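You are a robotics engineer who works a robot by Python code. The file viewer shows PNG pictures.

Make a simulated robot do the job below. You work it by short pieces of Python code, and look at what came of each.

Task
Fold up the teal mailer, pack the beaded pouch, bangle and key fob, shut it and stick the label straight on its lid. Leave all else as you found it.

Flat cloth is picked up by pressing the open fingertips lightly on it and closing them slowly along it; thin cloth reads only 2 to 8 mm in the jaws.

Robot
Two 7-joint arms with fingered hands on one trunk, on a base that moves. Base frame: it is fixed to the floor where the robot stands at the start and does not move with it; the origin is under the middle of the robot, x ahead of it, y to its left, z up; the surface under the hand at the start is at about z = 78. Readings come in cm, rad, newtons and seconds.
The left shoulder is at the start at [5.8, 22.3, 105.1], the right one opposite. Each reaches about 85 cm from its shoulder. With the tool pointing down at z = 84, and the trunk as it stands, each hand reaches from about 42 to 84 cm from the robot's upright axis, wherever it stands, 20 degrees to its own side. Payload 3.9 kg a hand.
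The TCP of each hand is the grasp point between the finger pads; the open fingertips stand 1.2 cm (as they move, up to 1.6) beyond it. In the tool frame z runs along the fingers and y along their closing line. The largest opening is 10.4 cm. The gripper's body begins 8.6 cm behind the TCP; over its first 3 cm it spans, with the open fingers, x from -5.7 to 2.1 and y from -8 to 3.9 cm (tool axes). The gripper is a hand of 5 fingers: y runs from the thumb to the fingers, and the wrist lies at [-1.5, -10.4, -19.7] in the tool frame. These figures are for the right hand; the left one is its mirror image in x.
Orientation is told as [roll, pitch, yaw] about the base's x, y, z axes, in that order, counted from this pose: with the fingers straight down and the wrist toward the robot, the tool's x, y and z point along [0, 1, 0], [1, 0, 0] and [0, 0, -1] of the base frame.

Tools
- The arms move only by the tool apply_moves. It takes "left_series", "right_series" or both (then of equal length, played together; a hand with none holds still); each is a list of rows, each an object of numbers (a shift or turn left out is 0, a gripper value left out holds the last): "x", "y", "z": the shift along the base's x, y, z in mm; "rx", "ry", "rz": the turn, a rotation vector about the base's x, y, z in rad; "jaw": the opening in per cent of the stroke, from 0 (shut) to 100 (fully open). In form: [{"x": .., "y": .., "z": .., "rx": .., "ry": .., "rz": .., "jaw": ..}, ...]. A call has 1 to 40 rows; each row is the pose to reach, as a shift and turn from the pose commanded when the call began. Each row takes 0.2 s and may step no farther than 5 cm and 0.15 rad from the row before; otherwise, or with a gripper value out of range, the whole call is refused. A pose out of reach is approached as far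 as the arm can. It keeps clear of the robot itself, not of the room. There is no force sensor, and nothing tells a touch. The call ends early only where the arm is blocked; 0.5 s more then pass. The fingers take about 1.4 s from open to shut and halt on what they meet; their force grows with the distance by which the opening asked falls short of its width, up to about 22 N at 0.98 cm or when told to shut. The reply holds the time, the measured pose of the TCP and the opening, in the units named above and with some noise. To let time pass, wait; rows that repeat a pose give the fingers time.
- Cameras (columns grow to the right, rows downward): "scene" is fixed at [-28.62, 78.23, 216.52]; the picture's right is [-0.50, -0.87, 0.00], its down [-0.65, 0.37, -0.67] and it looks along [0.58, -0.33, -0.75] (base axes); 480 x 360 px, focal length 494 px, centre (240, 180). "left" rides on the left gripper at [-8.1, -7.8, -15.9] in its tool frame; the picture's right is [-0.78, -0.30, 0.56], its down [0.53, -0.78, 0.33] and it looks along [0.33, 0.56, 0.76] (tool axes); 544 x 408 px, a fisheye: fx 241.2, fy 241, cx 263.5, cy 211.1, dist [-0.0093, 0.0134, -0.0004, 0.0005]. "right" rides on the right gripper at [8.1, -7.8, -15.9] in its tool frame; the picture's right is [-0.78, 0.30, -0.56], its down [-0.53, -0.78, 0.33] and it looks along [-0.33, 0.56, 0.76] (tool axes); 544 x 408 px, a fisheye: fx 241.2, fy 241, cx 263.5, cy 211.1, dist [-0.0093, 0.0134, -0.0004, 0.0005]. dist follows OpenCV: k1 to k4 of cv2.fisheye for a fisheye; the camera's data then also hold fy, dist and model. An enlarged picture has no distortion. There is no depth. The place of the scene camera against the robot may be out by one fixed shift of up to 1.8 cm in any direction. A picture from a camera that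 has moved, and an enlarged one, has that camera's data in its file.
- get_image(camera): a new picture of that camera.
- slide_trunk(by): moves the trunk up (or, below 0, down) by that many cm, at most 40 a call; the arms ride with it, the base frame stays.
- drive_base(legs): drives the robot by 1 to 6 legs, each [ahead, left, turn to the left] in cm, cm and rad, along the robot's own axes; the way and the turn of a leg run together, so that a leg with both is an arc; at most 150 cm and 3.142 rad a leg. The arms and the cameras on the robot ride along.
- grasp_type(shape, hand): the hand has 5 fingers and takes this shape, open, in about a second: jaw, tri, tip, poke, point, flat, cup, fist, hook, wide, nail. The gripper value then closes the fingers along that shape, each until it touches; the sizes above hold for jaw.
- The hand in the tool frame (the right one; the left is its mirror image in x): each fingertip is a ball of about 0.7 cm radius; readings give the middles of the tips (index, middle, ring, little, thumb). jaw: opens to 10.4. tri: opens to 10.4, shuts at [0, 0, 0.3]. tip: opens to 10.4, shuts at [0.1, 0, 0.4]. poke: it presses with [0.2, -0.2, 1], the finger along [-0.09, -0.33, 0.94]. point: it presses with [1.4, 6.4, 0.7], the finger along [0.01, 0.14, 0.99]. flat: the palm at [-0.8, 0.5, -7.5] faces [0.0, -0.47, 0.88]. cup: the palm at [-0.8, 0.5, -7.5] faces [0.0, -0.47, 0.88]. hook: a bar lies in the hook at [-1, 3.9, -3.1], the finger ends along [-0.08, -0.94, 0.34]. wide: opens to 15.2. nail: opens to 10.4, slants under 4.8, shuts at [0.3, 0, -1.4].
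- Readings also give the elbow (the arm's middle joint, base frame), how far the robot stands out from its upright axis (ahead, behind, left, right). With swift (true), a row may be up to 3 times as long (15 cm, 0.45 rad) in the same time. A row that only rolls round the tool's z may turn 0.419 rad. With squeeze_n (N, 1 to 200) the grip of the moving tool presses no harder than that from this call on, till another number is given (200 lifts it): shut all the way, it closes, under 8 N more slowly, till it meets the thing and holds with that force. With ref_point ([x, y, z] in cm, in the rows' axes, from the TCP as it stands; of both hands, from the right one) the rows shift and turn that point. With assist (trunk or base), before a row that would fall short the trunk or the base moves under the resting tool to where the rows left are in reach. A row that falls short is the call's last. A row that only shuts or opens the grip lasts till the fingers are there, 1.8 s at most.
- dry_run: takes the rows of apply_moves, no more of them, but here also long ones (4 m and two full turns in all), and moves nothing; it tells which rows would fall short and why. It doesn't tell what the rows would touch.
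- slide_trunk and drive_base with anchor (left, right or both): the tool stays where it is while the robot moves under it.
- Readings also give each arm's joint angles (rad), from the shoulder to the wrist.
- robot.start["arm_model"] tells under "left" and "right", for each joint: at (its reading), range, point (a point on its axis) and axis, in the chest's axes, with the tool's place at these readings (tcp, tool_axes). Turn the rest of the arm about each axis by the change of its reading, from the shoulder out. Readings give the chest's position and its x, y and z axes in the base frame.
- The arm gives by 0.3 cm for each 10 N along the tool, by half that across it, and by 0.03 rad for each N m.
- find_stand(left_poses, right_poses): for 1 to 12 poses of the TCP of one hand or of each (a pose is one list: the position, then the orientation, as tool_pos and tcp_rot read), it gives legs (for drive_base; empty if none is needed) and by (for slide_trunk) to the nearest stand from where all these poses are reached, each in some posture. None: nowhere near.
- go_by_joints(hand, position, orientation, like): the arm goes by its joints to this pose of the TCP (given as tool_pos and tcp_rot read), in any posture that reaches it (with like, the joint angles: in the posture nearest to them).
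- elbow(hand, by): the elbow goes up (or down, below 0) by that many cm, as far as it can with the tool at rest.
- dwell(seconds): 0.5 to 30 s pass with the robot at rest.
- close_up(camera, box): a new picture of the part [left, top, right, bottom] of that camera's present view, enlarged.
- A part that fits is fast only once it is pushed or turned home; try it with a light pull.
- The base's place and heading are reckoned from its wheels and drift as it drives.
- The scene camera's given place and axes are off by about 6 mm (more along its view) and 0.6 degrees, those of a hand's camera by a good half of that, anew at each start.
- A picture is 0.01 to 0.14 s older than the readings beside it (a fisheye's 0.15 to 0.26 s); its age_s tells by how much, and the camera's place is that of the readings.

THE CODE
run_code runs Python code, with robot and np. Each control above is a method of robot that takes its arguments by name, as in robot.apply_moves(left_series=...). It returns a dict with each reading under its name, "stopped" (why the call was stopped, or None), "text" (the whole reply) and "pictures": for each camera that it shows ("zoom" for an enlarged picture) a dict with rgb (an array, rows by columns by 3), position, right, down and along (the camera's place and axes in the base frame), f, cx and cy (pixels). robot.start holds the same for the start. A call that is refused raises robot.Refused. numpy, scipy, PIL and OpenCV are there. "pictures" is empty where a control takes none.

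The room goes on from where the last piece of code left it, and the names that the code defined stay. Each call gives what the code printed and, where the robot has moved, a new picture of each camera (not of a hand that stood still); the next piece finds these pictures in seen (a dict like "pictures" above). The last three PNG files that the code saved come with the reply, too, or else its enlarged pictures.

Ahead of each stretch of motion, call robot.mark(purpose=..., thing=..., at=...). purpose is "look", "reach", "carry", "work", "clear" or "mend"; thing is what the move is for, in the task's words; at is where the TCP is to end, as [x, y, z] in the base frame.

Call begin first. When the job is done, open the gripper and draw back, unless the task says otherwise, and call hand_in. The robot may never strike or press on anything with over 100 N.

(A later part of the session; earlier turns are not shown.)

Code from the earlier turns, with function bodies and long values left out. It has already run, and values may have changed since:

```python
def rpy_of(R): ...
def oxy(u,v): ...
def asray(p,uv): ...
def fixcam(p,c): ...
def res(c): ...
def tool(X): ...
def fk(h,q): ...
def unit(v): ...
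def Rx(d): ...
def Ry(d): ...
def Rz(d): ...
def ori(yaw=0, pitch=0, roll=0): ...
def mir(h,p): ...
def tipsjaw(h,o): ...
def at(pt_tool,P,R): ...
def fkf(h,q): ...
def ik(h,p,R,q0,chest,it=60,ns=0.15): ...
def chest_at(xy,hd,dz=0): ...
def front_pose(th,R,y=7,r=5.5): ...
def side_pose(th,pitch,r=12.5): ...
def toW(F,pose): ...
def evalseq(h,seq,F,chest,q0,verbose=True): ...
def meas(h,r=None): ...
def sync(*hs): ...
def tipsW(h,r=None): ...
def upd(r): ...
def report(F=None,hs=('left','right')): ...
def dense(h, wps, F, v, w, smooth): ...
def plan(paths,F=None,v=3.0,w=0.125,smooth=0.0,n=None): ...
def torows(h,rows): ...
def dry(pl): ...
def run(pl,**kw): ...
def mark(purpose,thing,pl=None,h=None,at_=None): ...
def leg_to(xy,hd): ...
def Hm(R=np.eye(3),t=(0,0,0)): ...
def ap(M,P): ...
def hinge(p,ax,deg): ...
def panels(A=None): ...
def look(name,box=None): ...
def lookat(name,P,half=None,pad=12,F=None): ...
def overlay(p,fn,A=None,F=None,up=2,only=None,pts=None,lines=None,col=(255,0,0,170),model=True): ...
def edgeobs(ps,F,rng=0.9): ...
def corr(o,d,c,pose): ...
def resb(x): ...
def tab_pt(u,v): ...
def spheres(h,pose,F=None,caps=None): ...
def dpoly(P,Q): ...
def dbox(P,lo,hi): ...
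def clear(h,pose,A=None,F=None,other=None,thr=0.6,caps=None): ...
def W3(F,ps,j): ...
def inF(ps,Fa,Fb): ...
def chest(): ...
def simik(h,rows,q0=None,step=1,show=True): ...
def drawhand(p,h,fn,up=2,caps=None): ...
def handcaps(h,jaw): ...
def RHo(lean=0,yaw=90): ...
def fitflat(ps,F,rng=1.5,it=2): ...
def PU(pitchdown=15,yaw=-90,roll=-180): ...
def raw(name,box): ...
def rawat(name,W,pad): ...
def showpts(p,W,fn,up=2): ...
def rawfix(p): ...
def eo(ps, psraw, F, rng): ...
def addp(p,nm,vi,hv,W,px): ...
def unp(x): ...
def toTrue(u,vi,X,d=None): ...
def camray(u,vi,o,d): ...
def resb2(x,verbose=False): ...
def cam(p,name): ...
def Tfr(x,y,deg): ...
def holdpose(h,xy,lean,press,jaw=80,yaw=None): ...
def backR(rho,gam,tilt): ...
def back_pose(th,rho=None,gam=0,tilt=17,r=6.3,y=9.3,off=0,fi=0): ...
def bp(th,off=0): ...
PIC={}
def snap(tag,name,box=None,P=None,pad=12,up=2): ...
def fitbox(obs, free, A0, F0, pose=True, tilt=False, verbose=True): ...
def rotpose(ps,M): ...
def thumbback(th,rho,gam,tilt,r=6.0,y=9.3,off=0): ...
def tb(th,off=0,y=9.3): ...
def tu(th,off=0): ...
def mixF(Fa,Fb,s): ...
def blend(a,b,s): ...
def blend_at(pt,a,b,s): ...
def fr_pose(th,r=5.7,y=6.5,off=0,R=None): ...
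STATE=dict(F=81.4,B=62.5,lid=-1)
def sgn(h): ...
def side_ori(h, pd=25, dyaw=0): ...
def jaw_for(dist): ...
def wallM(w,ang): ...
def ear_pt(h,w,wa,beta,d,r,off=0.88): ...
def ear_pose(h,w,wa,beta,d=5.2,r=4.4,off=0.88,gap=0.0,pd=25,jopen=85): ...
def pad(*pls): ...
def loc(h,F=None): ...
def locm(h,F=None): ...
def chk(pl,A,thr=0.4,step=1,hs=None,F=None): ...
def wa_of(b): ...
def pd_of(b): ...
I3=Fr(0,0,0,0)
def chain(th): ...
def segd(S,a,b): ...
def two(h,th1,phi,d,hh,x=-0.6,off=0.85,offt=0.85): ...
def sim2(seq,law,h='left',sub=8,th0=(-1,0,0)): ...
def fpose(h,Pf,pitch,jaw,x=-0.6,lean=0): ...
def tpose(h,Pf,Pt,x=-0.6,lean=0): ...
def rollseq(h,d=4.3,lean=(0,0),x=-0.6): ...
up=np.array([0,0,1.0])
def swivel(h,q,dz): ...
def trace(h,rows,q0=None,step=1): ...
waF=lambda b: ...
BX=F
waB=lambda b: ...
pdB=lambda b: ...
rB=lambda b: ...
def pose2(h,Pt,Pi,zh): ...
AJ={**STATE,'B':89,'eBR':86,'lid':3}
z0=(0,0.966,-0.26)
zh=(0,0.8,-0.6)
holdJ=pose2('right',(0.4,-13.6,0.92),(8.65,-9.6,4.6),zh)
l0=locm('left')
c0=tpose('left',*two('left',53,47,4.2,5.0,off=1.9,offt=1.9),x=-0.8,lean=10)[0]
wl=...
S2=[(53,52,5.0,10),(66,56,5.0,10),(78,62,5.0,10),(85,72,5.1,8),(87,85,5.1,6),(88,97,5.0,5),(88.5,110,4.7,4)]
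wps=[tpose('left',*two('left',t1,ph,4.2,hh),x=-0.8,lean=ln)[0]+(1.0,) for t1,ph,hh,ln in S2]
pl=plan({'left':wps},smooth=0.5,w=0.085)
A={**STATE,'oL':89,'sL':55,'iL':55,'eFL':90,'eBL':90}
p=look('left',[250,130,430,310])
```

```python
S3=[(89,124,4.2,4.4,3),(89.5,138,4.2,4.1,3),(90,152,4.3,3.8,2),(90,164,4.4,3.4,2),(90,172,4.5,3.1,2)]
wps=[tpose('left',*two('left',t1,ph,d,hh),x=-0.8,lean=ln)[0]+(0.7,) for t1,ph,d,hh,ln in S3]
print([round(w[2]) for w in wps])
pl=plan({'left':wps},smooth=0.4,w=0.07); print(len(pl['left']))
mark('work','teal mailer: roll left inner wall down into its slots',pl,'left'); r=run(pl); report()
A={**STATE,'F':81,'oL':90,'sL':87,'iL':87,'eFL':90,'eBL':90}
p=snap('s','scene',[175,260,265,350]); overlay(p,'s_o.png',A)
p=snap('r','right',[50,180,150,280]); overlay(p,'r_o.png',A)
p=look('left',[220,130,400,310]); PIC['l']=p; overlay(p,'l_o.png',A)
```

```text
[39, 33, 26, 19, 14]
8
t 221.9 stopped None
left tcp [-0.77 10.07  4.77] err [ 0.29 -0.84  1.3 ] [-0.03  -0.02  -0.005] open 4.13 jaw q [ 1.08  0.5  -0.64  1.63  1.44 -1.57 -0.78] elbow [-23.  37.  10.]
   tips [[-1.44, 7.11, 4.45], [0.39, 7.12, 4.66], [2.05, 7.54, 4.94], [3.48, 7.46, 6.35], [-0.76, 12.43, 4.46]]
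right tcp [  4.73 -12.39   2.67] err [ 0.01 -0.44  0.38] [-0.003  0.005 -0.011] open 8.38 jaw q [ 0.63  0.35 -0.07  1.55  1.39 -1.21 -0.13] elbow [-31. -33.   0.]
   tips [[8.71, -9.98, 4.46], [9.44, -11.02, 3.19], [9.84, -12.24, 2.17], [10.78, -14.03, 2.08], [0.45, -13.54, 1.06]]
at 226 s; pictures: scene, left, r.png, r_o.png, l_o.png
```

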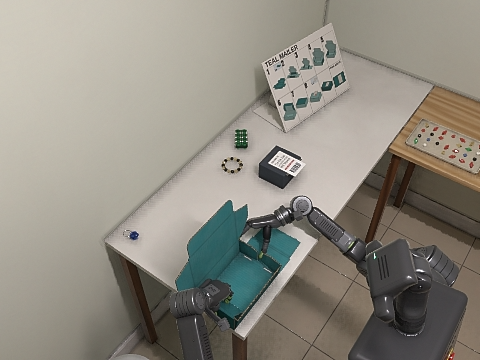

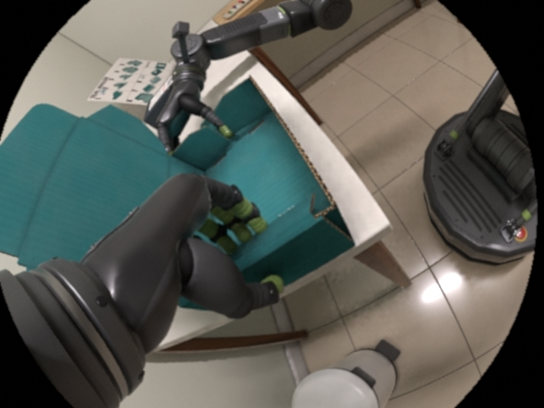

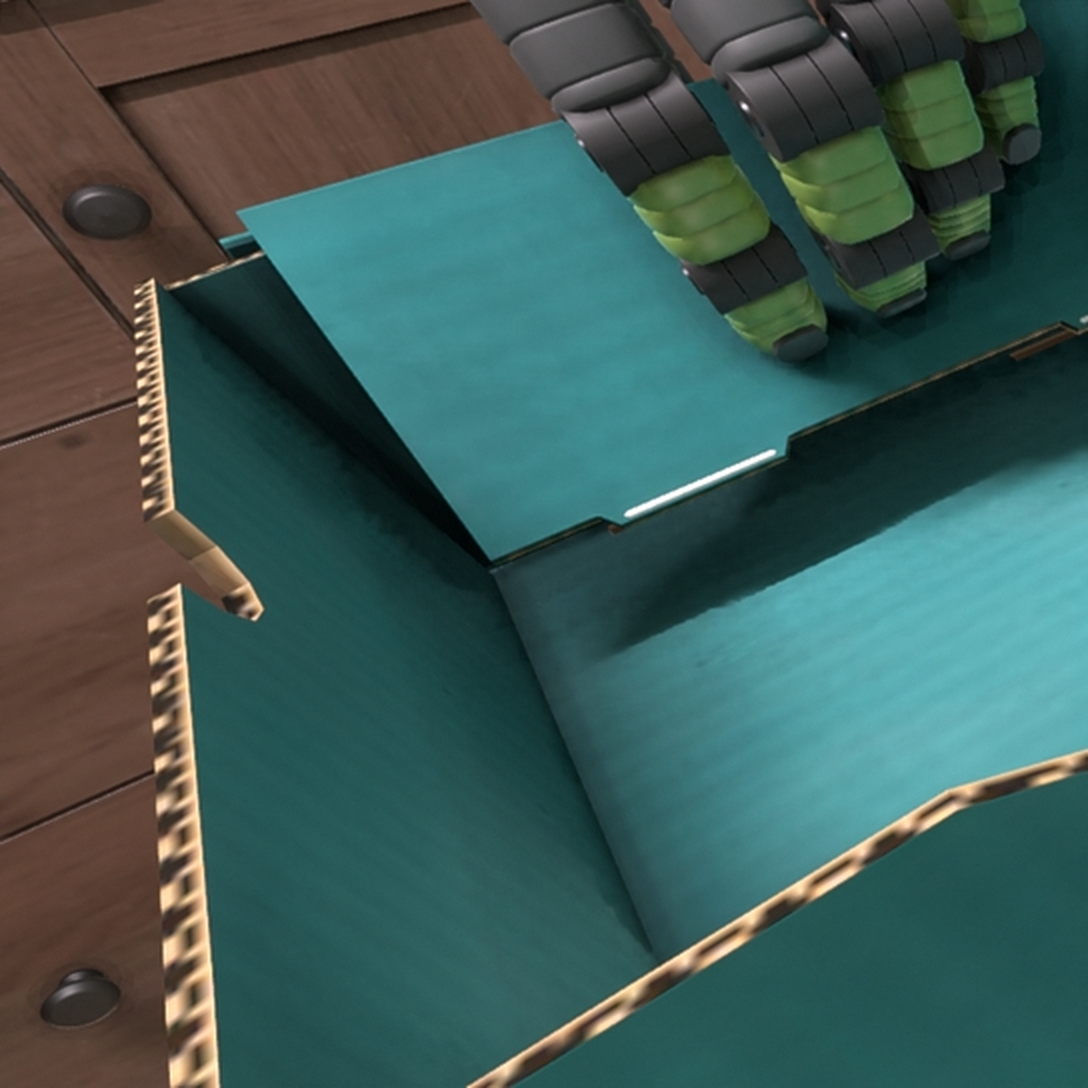

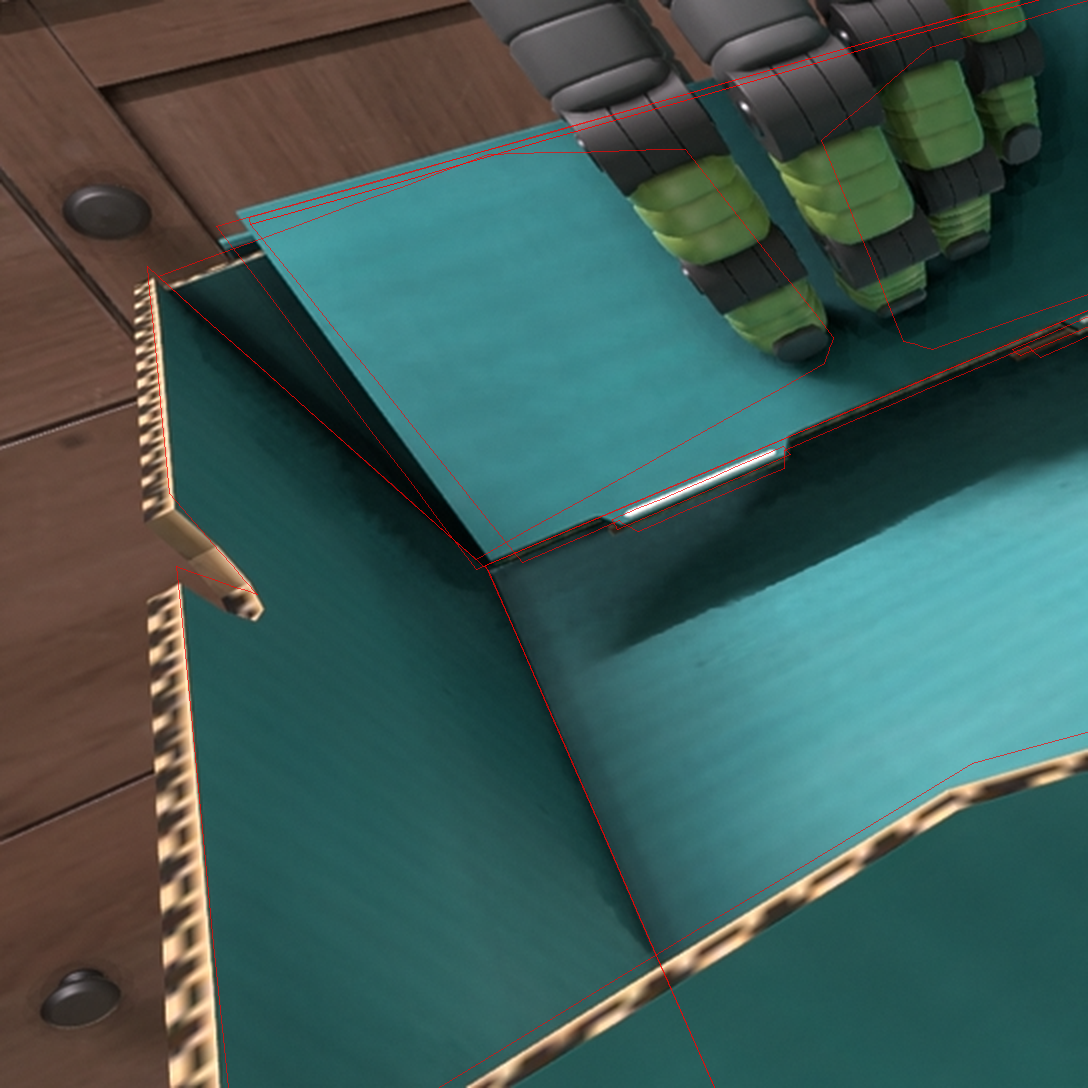

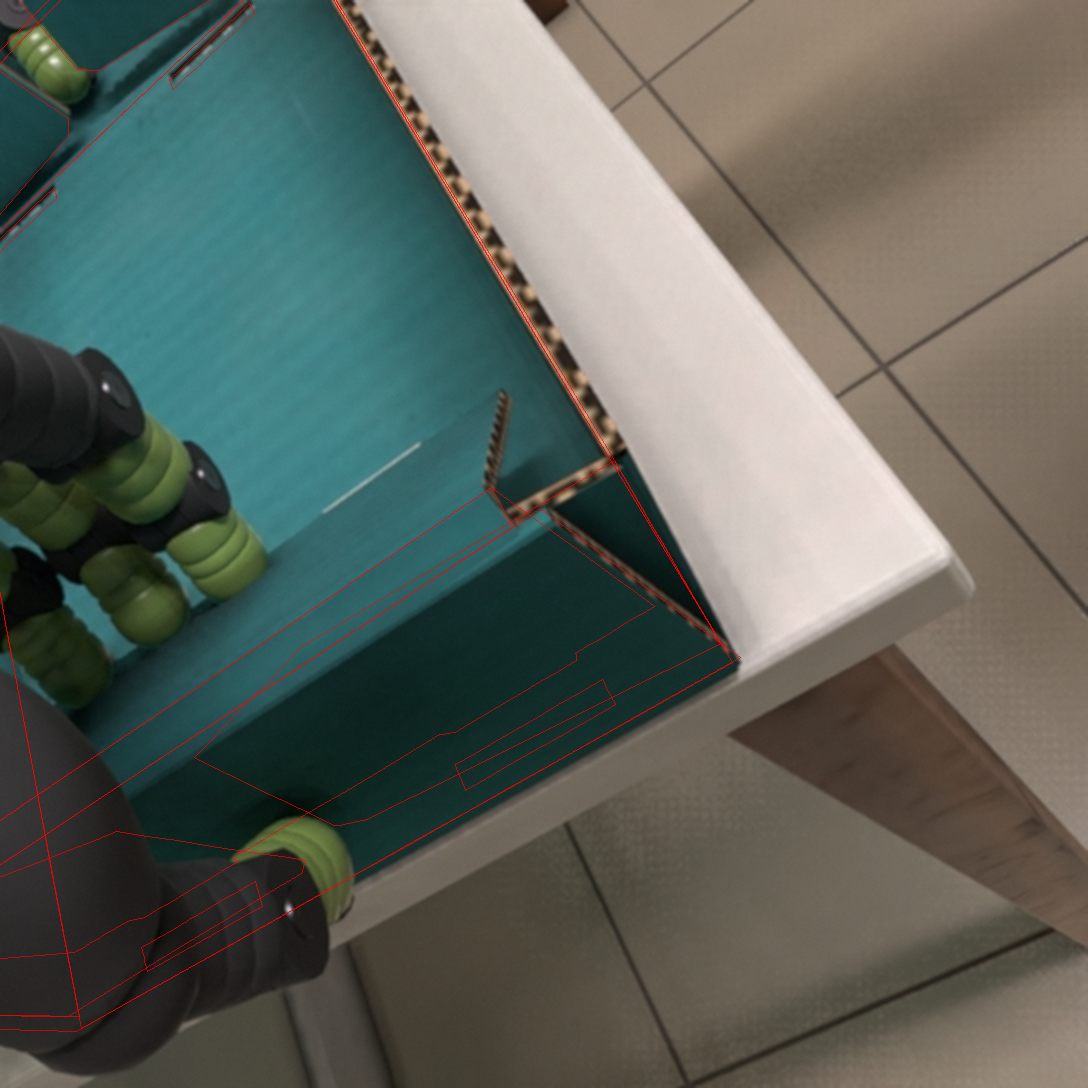

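```python
p=snap('s0','scene',[195,285,245,335]); p=snap('r0','right',[50,180,150,280]); p=snap('l0','left',[280,190,350,260])
lm=locm('left'); lc=loc('left')
tgt=blend(lm,lc,0.25)+(33,0.5)
pl=plan({'left':[tgt]},n=3)
mark('mend','teal mailer: ease the load on the left inner wall',pl,'left'); r=run(pl); report()
p=snap('s','scene',[195,285,245,335]); p=snap('r','right',[50,180,150,280]); p=snap('l','left',[280,190,350,260])
```

```text
t 231.2 stopped None
left tcp [-0.7   9.94  4.66] err [ 0.15 -0.33  0.22] [-0.004 -0.003 -0.001] open 4.09 jaw q [ 1.08  0.49 -0.64  1.63  1.43 -1.57 -0.78] elbow [-22.  37.  10.]
   tips [[-1.31, 7.17, 4.39], [0.41, 7.0, 4.57], [2.1, 7.32, 4.92], [3.56, 7.33, 6.22], [-0.69, 12.3, 4.36]]
right tcp [  4.75 -12.13   2.7 ] err [ 0.03 -0.18  0.41] [-0.003  0.005 -0.009] open 8.43 jaw q [ 0.63  0.35 -0.07  1.56  1.39 -1.21 -0.13] elbow [-31. -33.   1.]
   tips [[8.73, -9.71, 4.49], [9.46, -10.74, 3.22], [9.94, -11.83, 2.21], [10.86, -13.78, 2.23], [0.39, -13.29, 1.11]]
at 231 s; pictures: scene, s.png, r.png, l.png
```

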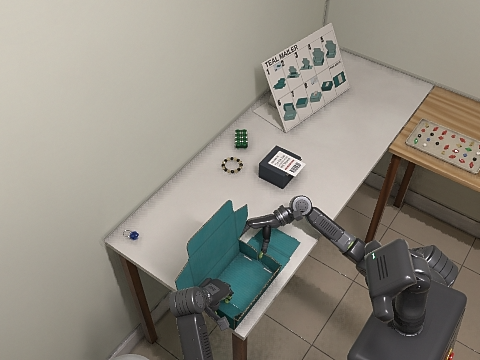

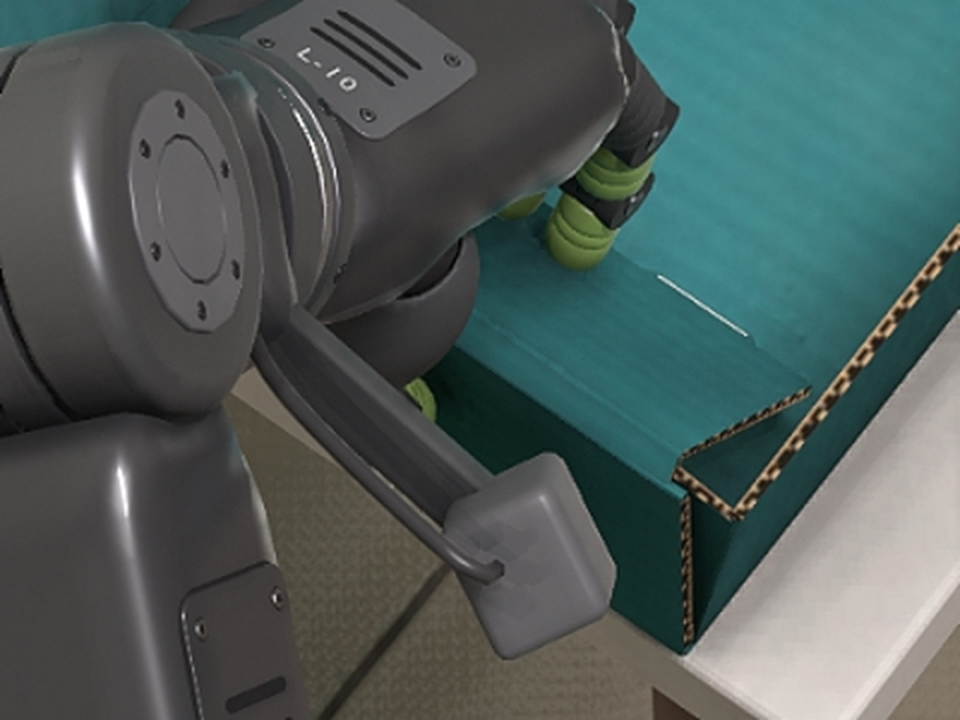

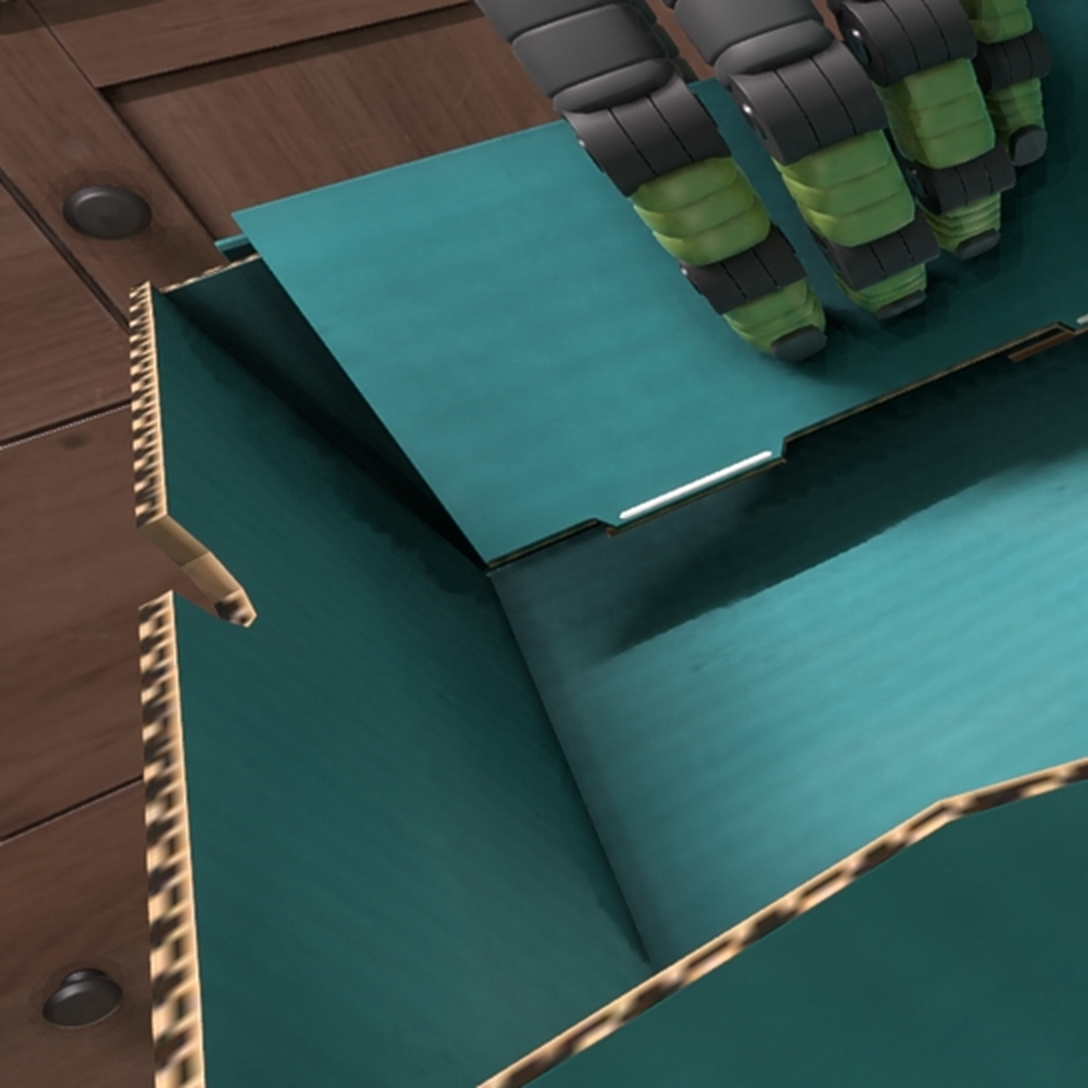

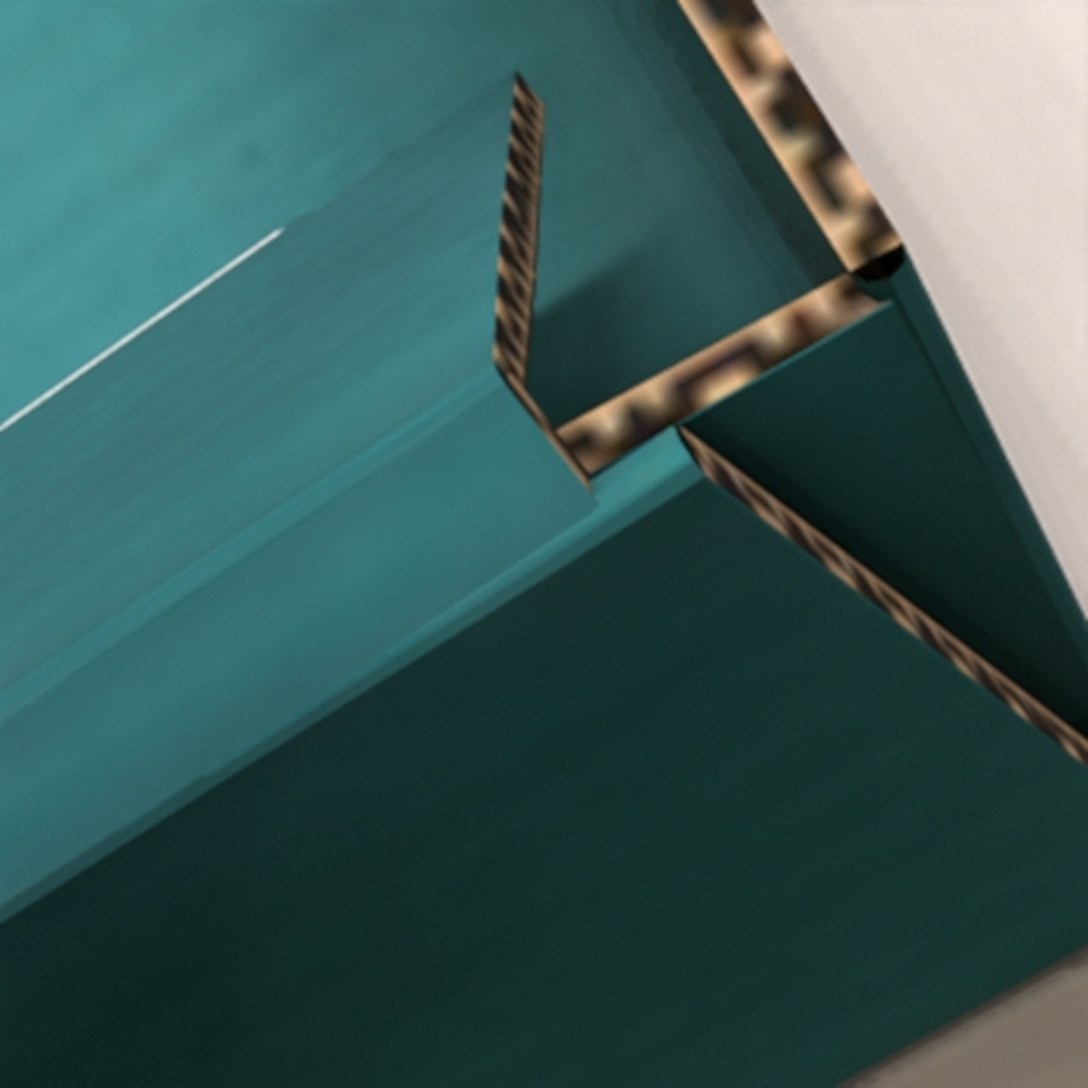

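```python
p=snap('s2','scene',[200,215,310,325])
obs=[('s','F',2,737,517),('s','iL',11,809,390),('s','iL',0,678,463),('s','oL',3,686,490),('s','oL',0,688,650),
('r','F',2,143,286),('r','iL',11,488,568),('r','iL',0,236,215),('r','oL',3,218,246),('r','iL',10,598,522),('r','iL',7,785,440),('r','F',3,152,520),
('l','F',2,875,265),('l','iL',11,530,90),('l','iL',0,510,362),('l','oL',3,690,440)]
A,F=fitbox(obs,['F','oL','sL','iL'],{**STATE,'F':81,'oL':90,'sL':71,'iL':71,'eFL':90,'eBL':90},BX,pose=True)
Q=panels(A); 
for n in ('eFL','eBL','sL','eFR'): print(n,Q[n].round(2).tolist())
overlay(PIC['s2'],'s_o.png',A,F); overlay(PIC['l'],'l_o.png',A,F)
```

```text
s F 2 0.06;  s iL 11 0.13;  s iL 0 0.2;  s oL 3 0.07;  s oL 0 0.13;  r F 2 0.2;  r iL 11 0.04;  r iL 0 0.06;  r oL 3 0.27;  r iL 10 0.07;  r iL 7 0.04;  r F 3 0.15;  l F 2 0.05;  l iL 11 0.05;  l iL 0 0.13;  l oL 3 0.17;
pose in T [ 11.07 -11.73  -0.01] -0.4 tilt [-0. -0.] {'F': np.float64(80.1), 'oL': np.float64(89.2), 'sL': np.float64(70.2), 'iL': np.float64(68.4)}
eFL [[-7.55, 11.3, 0.4], [-1.05, 11.3, 1.53], [-0.68, 11.3, 2.0], [-1.47, 11.3, 6.58], [-4.16, 11.3, 7.43], [-8.69, 11.3, 6.95]]
eBL [[7.52, 11.3, 0.4], [0.93, 11.3, 0.8], [0.51, 11.3, 1.23], [0.79, 11.3, 5.87], [3.36, 11.3, 7.02], [7.92, 11.3, 7.04]]
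sL [[-7.25, 11.65, 7.4], [7.25, 11.65, 7.4], [7.25, 11.09, 7.61], [-7.25, 11.09, 7.61]]
eFR [[-7.55, -11.3, 0.4], [-1.08, -11.91, 1.52], [-0.7, -11.95, 2.0], [-1.5, -11.95, 6.58], [-4.18, -11.72, 7.43], [-8.69, -11.3, 6.95]]
at 231 s; pictures: s2.png, s_o.png, l_o.png
```

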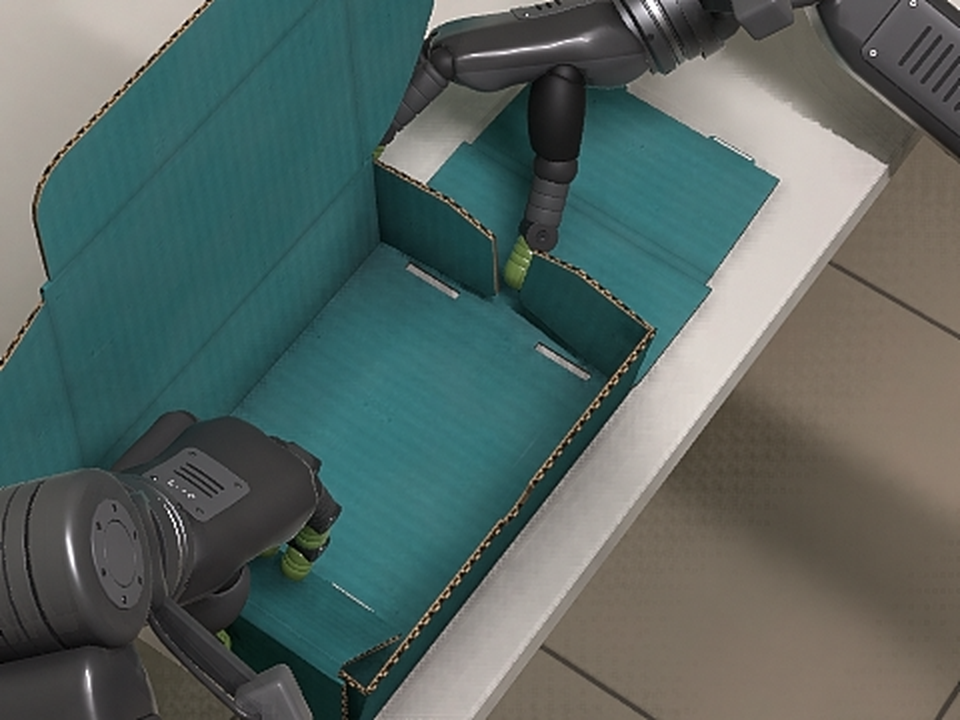

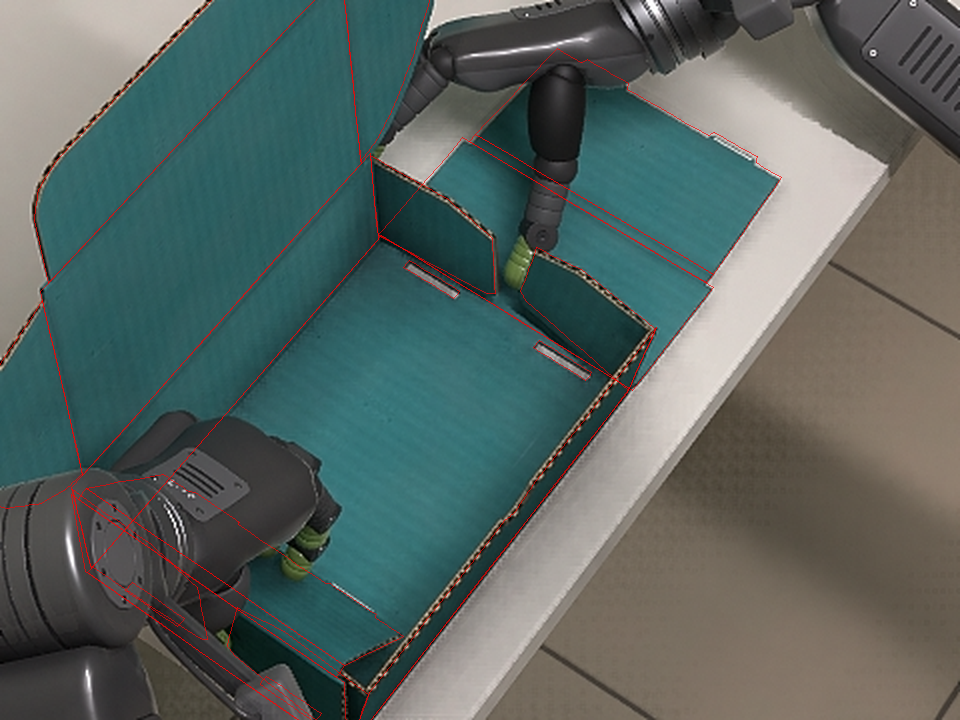

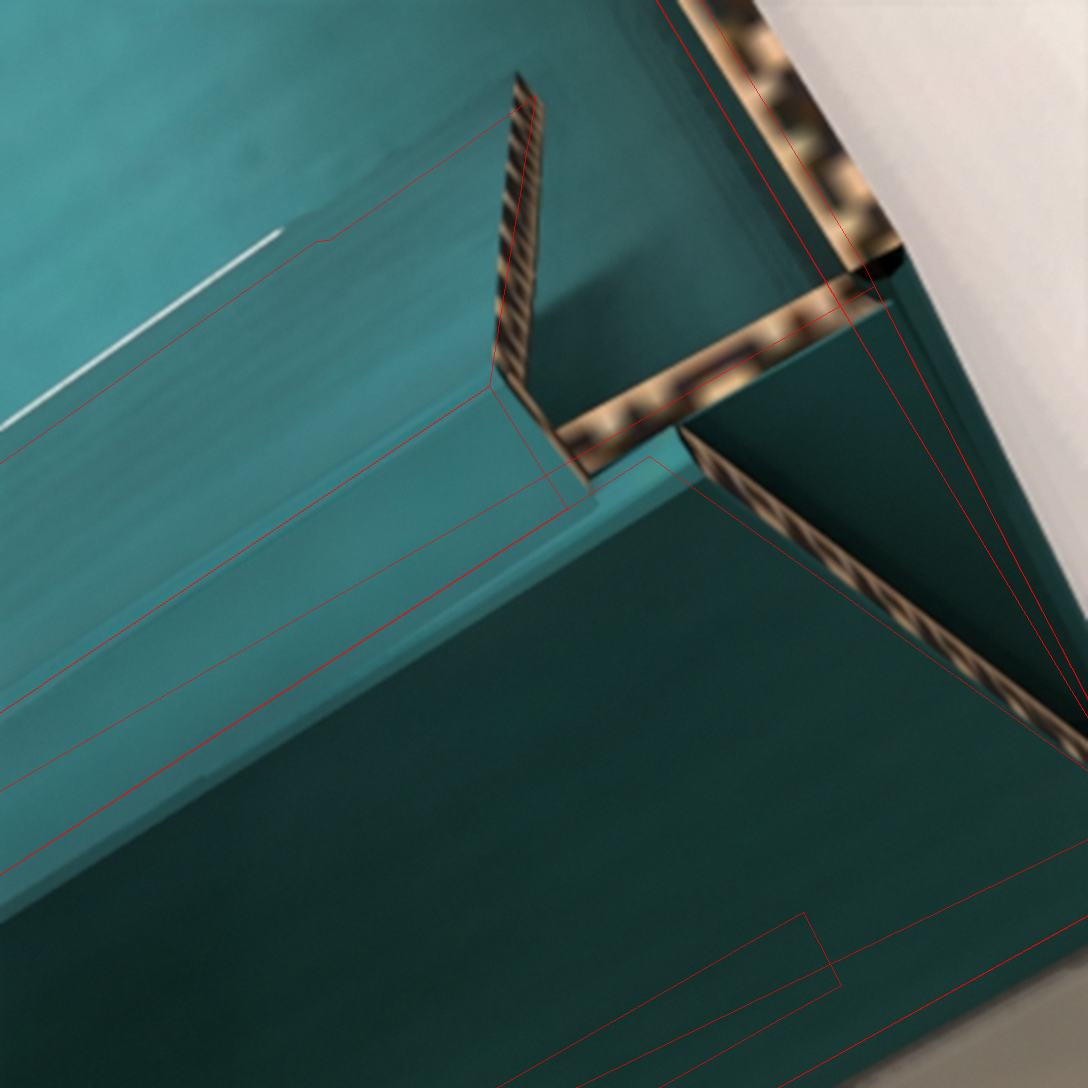

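```python
BX=F; STATE.update(F=80.1,oL=89.2,sL=69.3,iL=69.3,eFL=90,eBL=90)
def gap(h,ps,A,panel,pre=None):
    N,P,r=spheres(h,ps,I3); m=np.array([pre is None or n.startswith(pre) for n in N]); d=dpoly(P[m],panels(A)[panel])-r[m]-0.05; return d.min()
zt=(0,0.94,-0.34)
def thumb_on(a,dz=0,Pi=(8.5,-9.6,5.3)):
    A={**STATE,'F':a}; P=ap(wallM('F',a),[-7.5-6.66,-11.3,0.1+6.0]); P[1]=-10.8
    for _ in range(4):
        ps=pose2('right',P,Pi,zt); P[2]-=gap('right',ps,A,'eFR','t')*0.9
    P[2]+=dz; return pose2('right',P,Pi,zt),P
for a in (80,84,88,90):
    ps,P=thumb_on(a); print(a,P.round(2),round(ps[2]),(tipsjaw('right',ps[2]*.104)@ps[1].T+ps[0]).round(1).tolist(),clear('right',W3(BX,ps,ps[2]),{**STATE,'F':a,'B':88},thr=0.6),(ps[0]+ps[1]@[-1.5,-10.4,-19.7]).round(1))
```

```text
80 [ -2.75 -10.8    7.47] 97 [[8.5, -9.6, 5.3], [8.2, -10.1, 3.7], [8.0, -11.0, 2.2], [7.7, -13.3, 1.5], [-2.7, -10.8, 7.5]] ['B:f2d -0.5', 'lid:f0m 0.5', 'eFR:td -0.0', 'eBR:f2d -0.4', 'dR:f0p 0.2', 'oR:f3d 0.5'] [ -4.5 -30.3  13.5]
84 [ -2.23 -10.8    7.12] 91 [[8.5, -9.6, 5.3], [8.2, -10.1, 3.7], [8.1, -11.0, 2.2], [7.8, -13.3, 1.5], [-2.2, -10.8, 7.1]] ['B:f2d -0.4', 'lid:f0m 0.6', 'eFR:td -0.0', 'eBR:f2d -0.3', 'dR:f0p 0.3', 'oR:f3d 0.5'] [ -4.3 -30.3  13.1]
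88 [ -1.74 -10.8    6.74] 86 [[8.5, -9.6, 5.3], [8.2, -10.1, 3.7], [8.1, -11.1, 2.2], [8.0, -13.3, 1.5], [-1.7, -10.8, 6.7]] ['B:f2d -0.3', 'eFR:td -0.0', 'eBR:f2d -0.3', 'dR:f0p 0.3', 'oR:f3d 0.5'] [ -4.1 -30.4  12.8]
90 [ -1.5  -10.8    6.54] 83 [[8.5, -9.6, 5.3], [8.3, -10.1, 3.7], [8.2, -11.1, 2.2], [8.0, -13.3, 1.5], [-1.5, -10.8, 6.5]] ['B:f2d -0.3', 'eFR:td -0.0', 'eBR:f2d -0.2', 'dR:f0p 0.4', 'oR:f3d 0.5'] [ -4.1 -30.4  12.6]
at 231 s; pictures: none, as the robot has not moved
```

```python
for zt,Pi in (((0,0.975,-0.22),(8.55,-9.6,6.0)),((0,0.965,-0.26),(8.6,-9.8,5.9)),((0,0.965,-0.26),(8.6,-9.2,5.9)),((0,0.955,-0.3),(8.6,-10.0,5.8))):
  print(zt,Pi)
  for a in (80,89):
    ps,P=thumb_on(a,Pi=Pi); print('  ',a,P.round(2),round(ps[2]),(tipsjaw('right',ps[2]*.104)@ps[1].T+ps[0]).round(1)[:4].tolist(),clear('right',W3(BX,ps,ps[2]),{**STATE,'F':a,'B':87},thr=0.6),(ps[0]+ps[1]@[-1.5,-10.4,-19.7]).round(1))
```

```text
(0, 0.975, -0.22) (8.55, -9.6, 6.0)
   80 [ -2.75 -10.8    7.58] 96 [[8.6, -9.6, 6.0], [8.3, -9.9, 4.3], [8.1, -10.6, 2.8], [7.8, -12.8, 1.8]] ['B:f2d -0.5', 'lid:f0m 0.2', 'eFR:td -0.0', 'eBR:f2d -0.5', 'dR:f0m -0.1'] [ -5.1 -30.9  11.1]
   89 [ -1.62 -10.8    6.75] 85 [[8.6, -9.6, 6.0], [8.4, -9.9, 4.3], [8.3, -10.7, 2.8], [8.2, -12.8, 1.7]] ['B:f1d -0.2', 'lid:f0m 0.3', 'eFR:td -0.0', 'eBR:f0m -0.2', 'dR:f0m 0.1'] [ -4.6 -30.9  10.2]
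(0, 0.965, -0.26) (8.6, -9.8, 5.9)
   80 [ -2.75 -10.8    7.55] 97 [[8.6, -9.8, 5.9], [8.3, -10.2, 4.3], [8.2, -11.0, 2.7], [7.8, -13.2, 1.8]] ['B:f0m -0.4', 'lid:f0m 0.3', 'eFR:td -0.0', 'eBR:f0m -0.4', 'dR:f0m 0.0'] [ -5.3 -30.7  11.9]
   89 [ -1.62 -10.8    6.72] 85 [[8.6, -9.8, 5.9], [8.4, -10.2, 4.2], [8.4, -11.0, 2.7], [8.2, -13.1, 1.8]] ['B:f1d -0.2', 'lid:f0d 0.4', 'eFR:td -0.0', 'eBR:f0m -0.2', 'dR:f0m 0.2'] [ -4.9 -30.7  11. ]
(0, 0.965, -0.26) (8.6, -9.2, 5.9)
   80 [ -2.75 -10.8    7.53] 97 [[8.6, -9.2, 5.9], [8.3, -9.6, 4.3], [8.2, -10.4, 2.7], [8.0, -12.6, 1.8]] ['B:f0m -0.4', 'lid:f0m 0.0', 'eFR:td -0.0', 'eBR:f0m -0.4', 'dR:f0m -0.2'] [ -4.3 -30.8  11.8]
   89 [ -1.62 -10.8    6.7 ] 86 [[8.6, -9.2, 5.9], [8.4, -9.6, 4.2], [8.4, -10.4, 2.7], [8.4, -12.5, 1.8]] ['B:f1d -0.2', 'lid:f0m 0.2', 'eFR:td -0.0', 'eBR:f0m -0.2', 'dR:f0p 0.0'] [ -3.7 -30.9  10.9]
(0, 0.955, -0.3) (8.6, -10.0, 5.8)
   80 [ -2.75 -10.8    7.51] 97 [[8.6, -10.0, 5.8], [8.3, -10.4, 4.2], [8.1, -11.3, 2.7], [7.8, -13.6, 1.9]] ['B:f2d -0.4', 'lid:f0d 0.4', 'eFR:td -0.0', 'eBR:f2d -0.4', 'dR:f0m 0.1'] [ -5.5 -30.4  12.7]
   89 [ -1.62 -10.8    6.69] 85 [[8.6, -10.0, 5.8], [8.4, -10.4, 4.2], [8.3, -11.3, 2.7], [8.1, -13.5, 1.8]] ['B:f1d -0.2', 'lid:f0d 0.5', 'eFR:td -0.0', 'eBR:f2d -0.2', 'dR:f0m 0.2'] [ -5.2 -30.5  11.8]
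at 231 s; pictures: none, as the robot has not moved
```

```python
zt=(0,0.965,-0.26)
def thumb_on(a,dz=0,Pi=(8.5,-9.6,5.3),dd=6.15):
    A={**STATE,'F':a}; P=ap(wallM('F',a),[-7.5-6.6,-11.3,0.1+dd]); P[1]=-10.8
    for _ in range(4):
        ps=pose2('right',P,Pi,zt); P[2]-=gap('right',ps,A,'eFR','t')*0.9
    P[2]+=dz; return pose2('right',P,Pi,zt),P
c80,P80=thumb_on(80,0.35,(8.9,-9.8,5.8)); print(P80,c80[2])
wps=[pose2('right',(0.2,-13.7,2.2),(8.8,-9.7,4.7),(0,0.82,-0.57))+(1.0,),pose2('right',(-1.2,-14.0,5.5),(8.85,-9.8,5.3),(0,0.9,-0.43))+(1.5,),pose2('right',(-2.0,-13.2,8.3),(8.95,-9.9,5.7),(0,0.955,-0.3))+(1.5,),pose2('right',P80+[0,-0.2,0.5],(8.9,-9.8,5.8),zt)+(1.2,),c80+(0.6,)]
print([round(w[2]) for w in wps])
pl=plan({'right':wps},smooth=0.4,w=0.11); print(len(pl['right'])); chk(pl,{**STATE,'B':85},thr=0.3,step=2); q=trace('right',pl['right'],step=20)
mark('mend','teal mailer: stand the front wall upright by its right ear',pl,'right'); r=run(pl); report()
p=snap('s','scene',[230,215,310,295]); overlay(p,'s_o.png',STATE)
p=snap('l','left',[170,70,290,190]); overlay(p,'l_o.png',STATE)
p=look('right',[130,130,380,380]); PIC['r']=p; overlay(p,'r_o.png',STATE)
```

```text
[ -2.59  -10.8     7.839] 98.51160065578104
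[80, 91, 99, 100, 99]
11
0 right ['B:f0m -0.3', 'eBR:f0m -0.3', 'dR:f0p 0.0', 'oR:td 0.2']
2 right ['B:f0d 0.0', 'eBR:f0m 0.1', 'dR:f0p -0.1']
4 right ['B:f0d 0.0', 'eBR:f0m 0.1', 'dR:f0p 0.3']
6 right ['B:f1d 0.1', 'eBR:f0m 0.2']
8 right ['B:f2d -0.2', 'eBR:f2d -0.2', 'dR:f0m 0.3']
10 right ['B:f0m -0.3', 'eFR:td 0.3', 'eBR:f0m -0.3', 'dR:f0m 0.1']
0 0.0 [ 0.66  0.36 -0.1   1.53  1.39 -1.22 -0.08] el [-30. -34.   1.] wr [ -2. -32.  11.] 48.0
10 0.0 [ 0.59  0.45 -0.17  1.7   1.39 -1.09  0.8 ] el [-32. -36.   1.] wr [ -5. -31.  12.] 45.0
t 234.0 stopped None
left tcp [-0.74 10.15  4.63] err [ 0.23 -0.12  0.19] [-0.002 -0.002  0.004] open 3.97 jaw q [ 1.08  0.49 -0.64  1.63  1.43 -1.57 -0.78] elbow [-22.  37.  10.]
   tips [[-1.3, 7.43, 4.33], [0.37, 7.3, 4.53], [2.08, 7.54, 4.89], [3.54, 7.56, 6.19], [-0.69, 12.58, 4.25]]
right tcp [  3.16 -10.67   6.74] err [ 0.01 -0.05  0.15] [-0.005  0.002 -0.003] open 10.14 jaw q [ 0.57  0.34 -0.04  1.71  1.3  -1.22  0.78] elbow [-32. -33.  -1.]
   tips [[8.72, -9.86, 5.97], [8.63, -10.26, 4.28], [8.38, -11.07, 2.82], [8.01, -13.32, 1.96], [-2.62, -10.83, 7.96]]
at 234 s; pictures: scene, right, l.png, l_o.png, r_o.png
```

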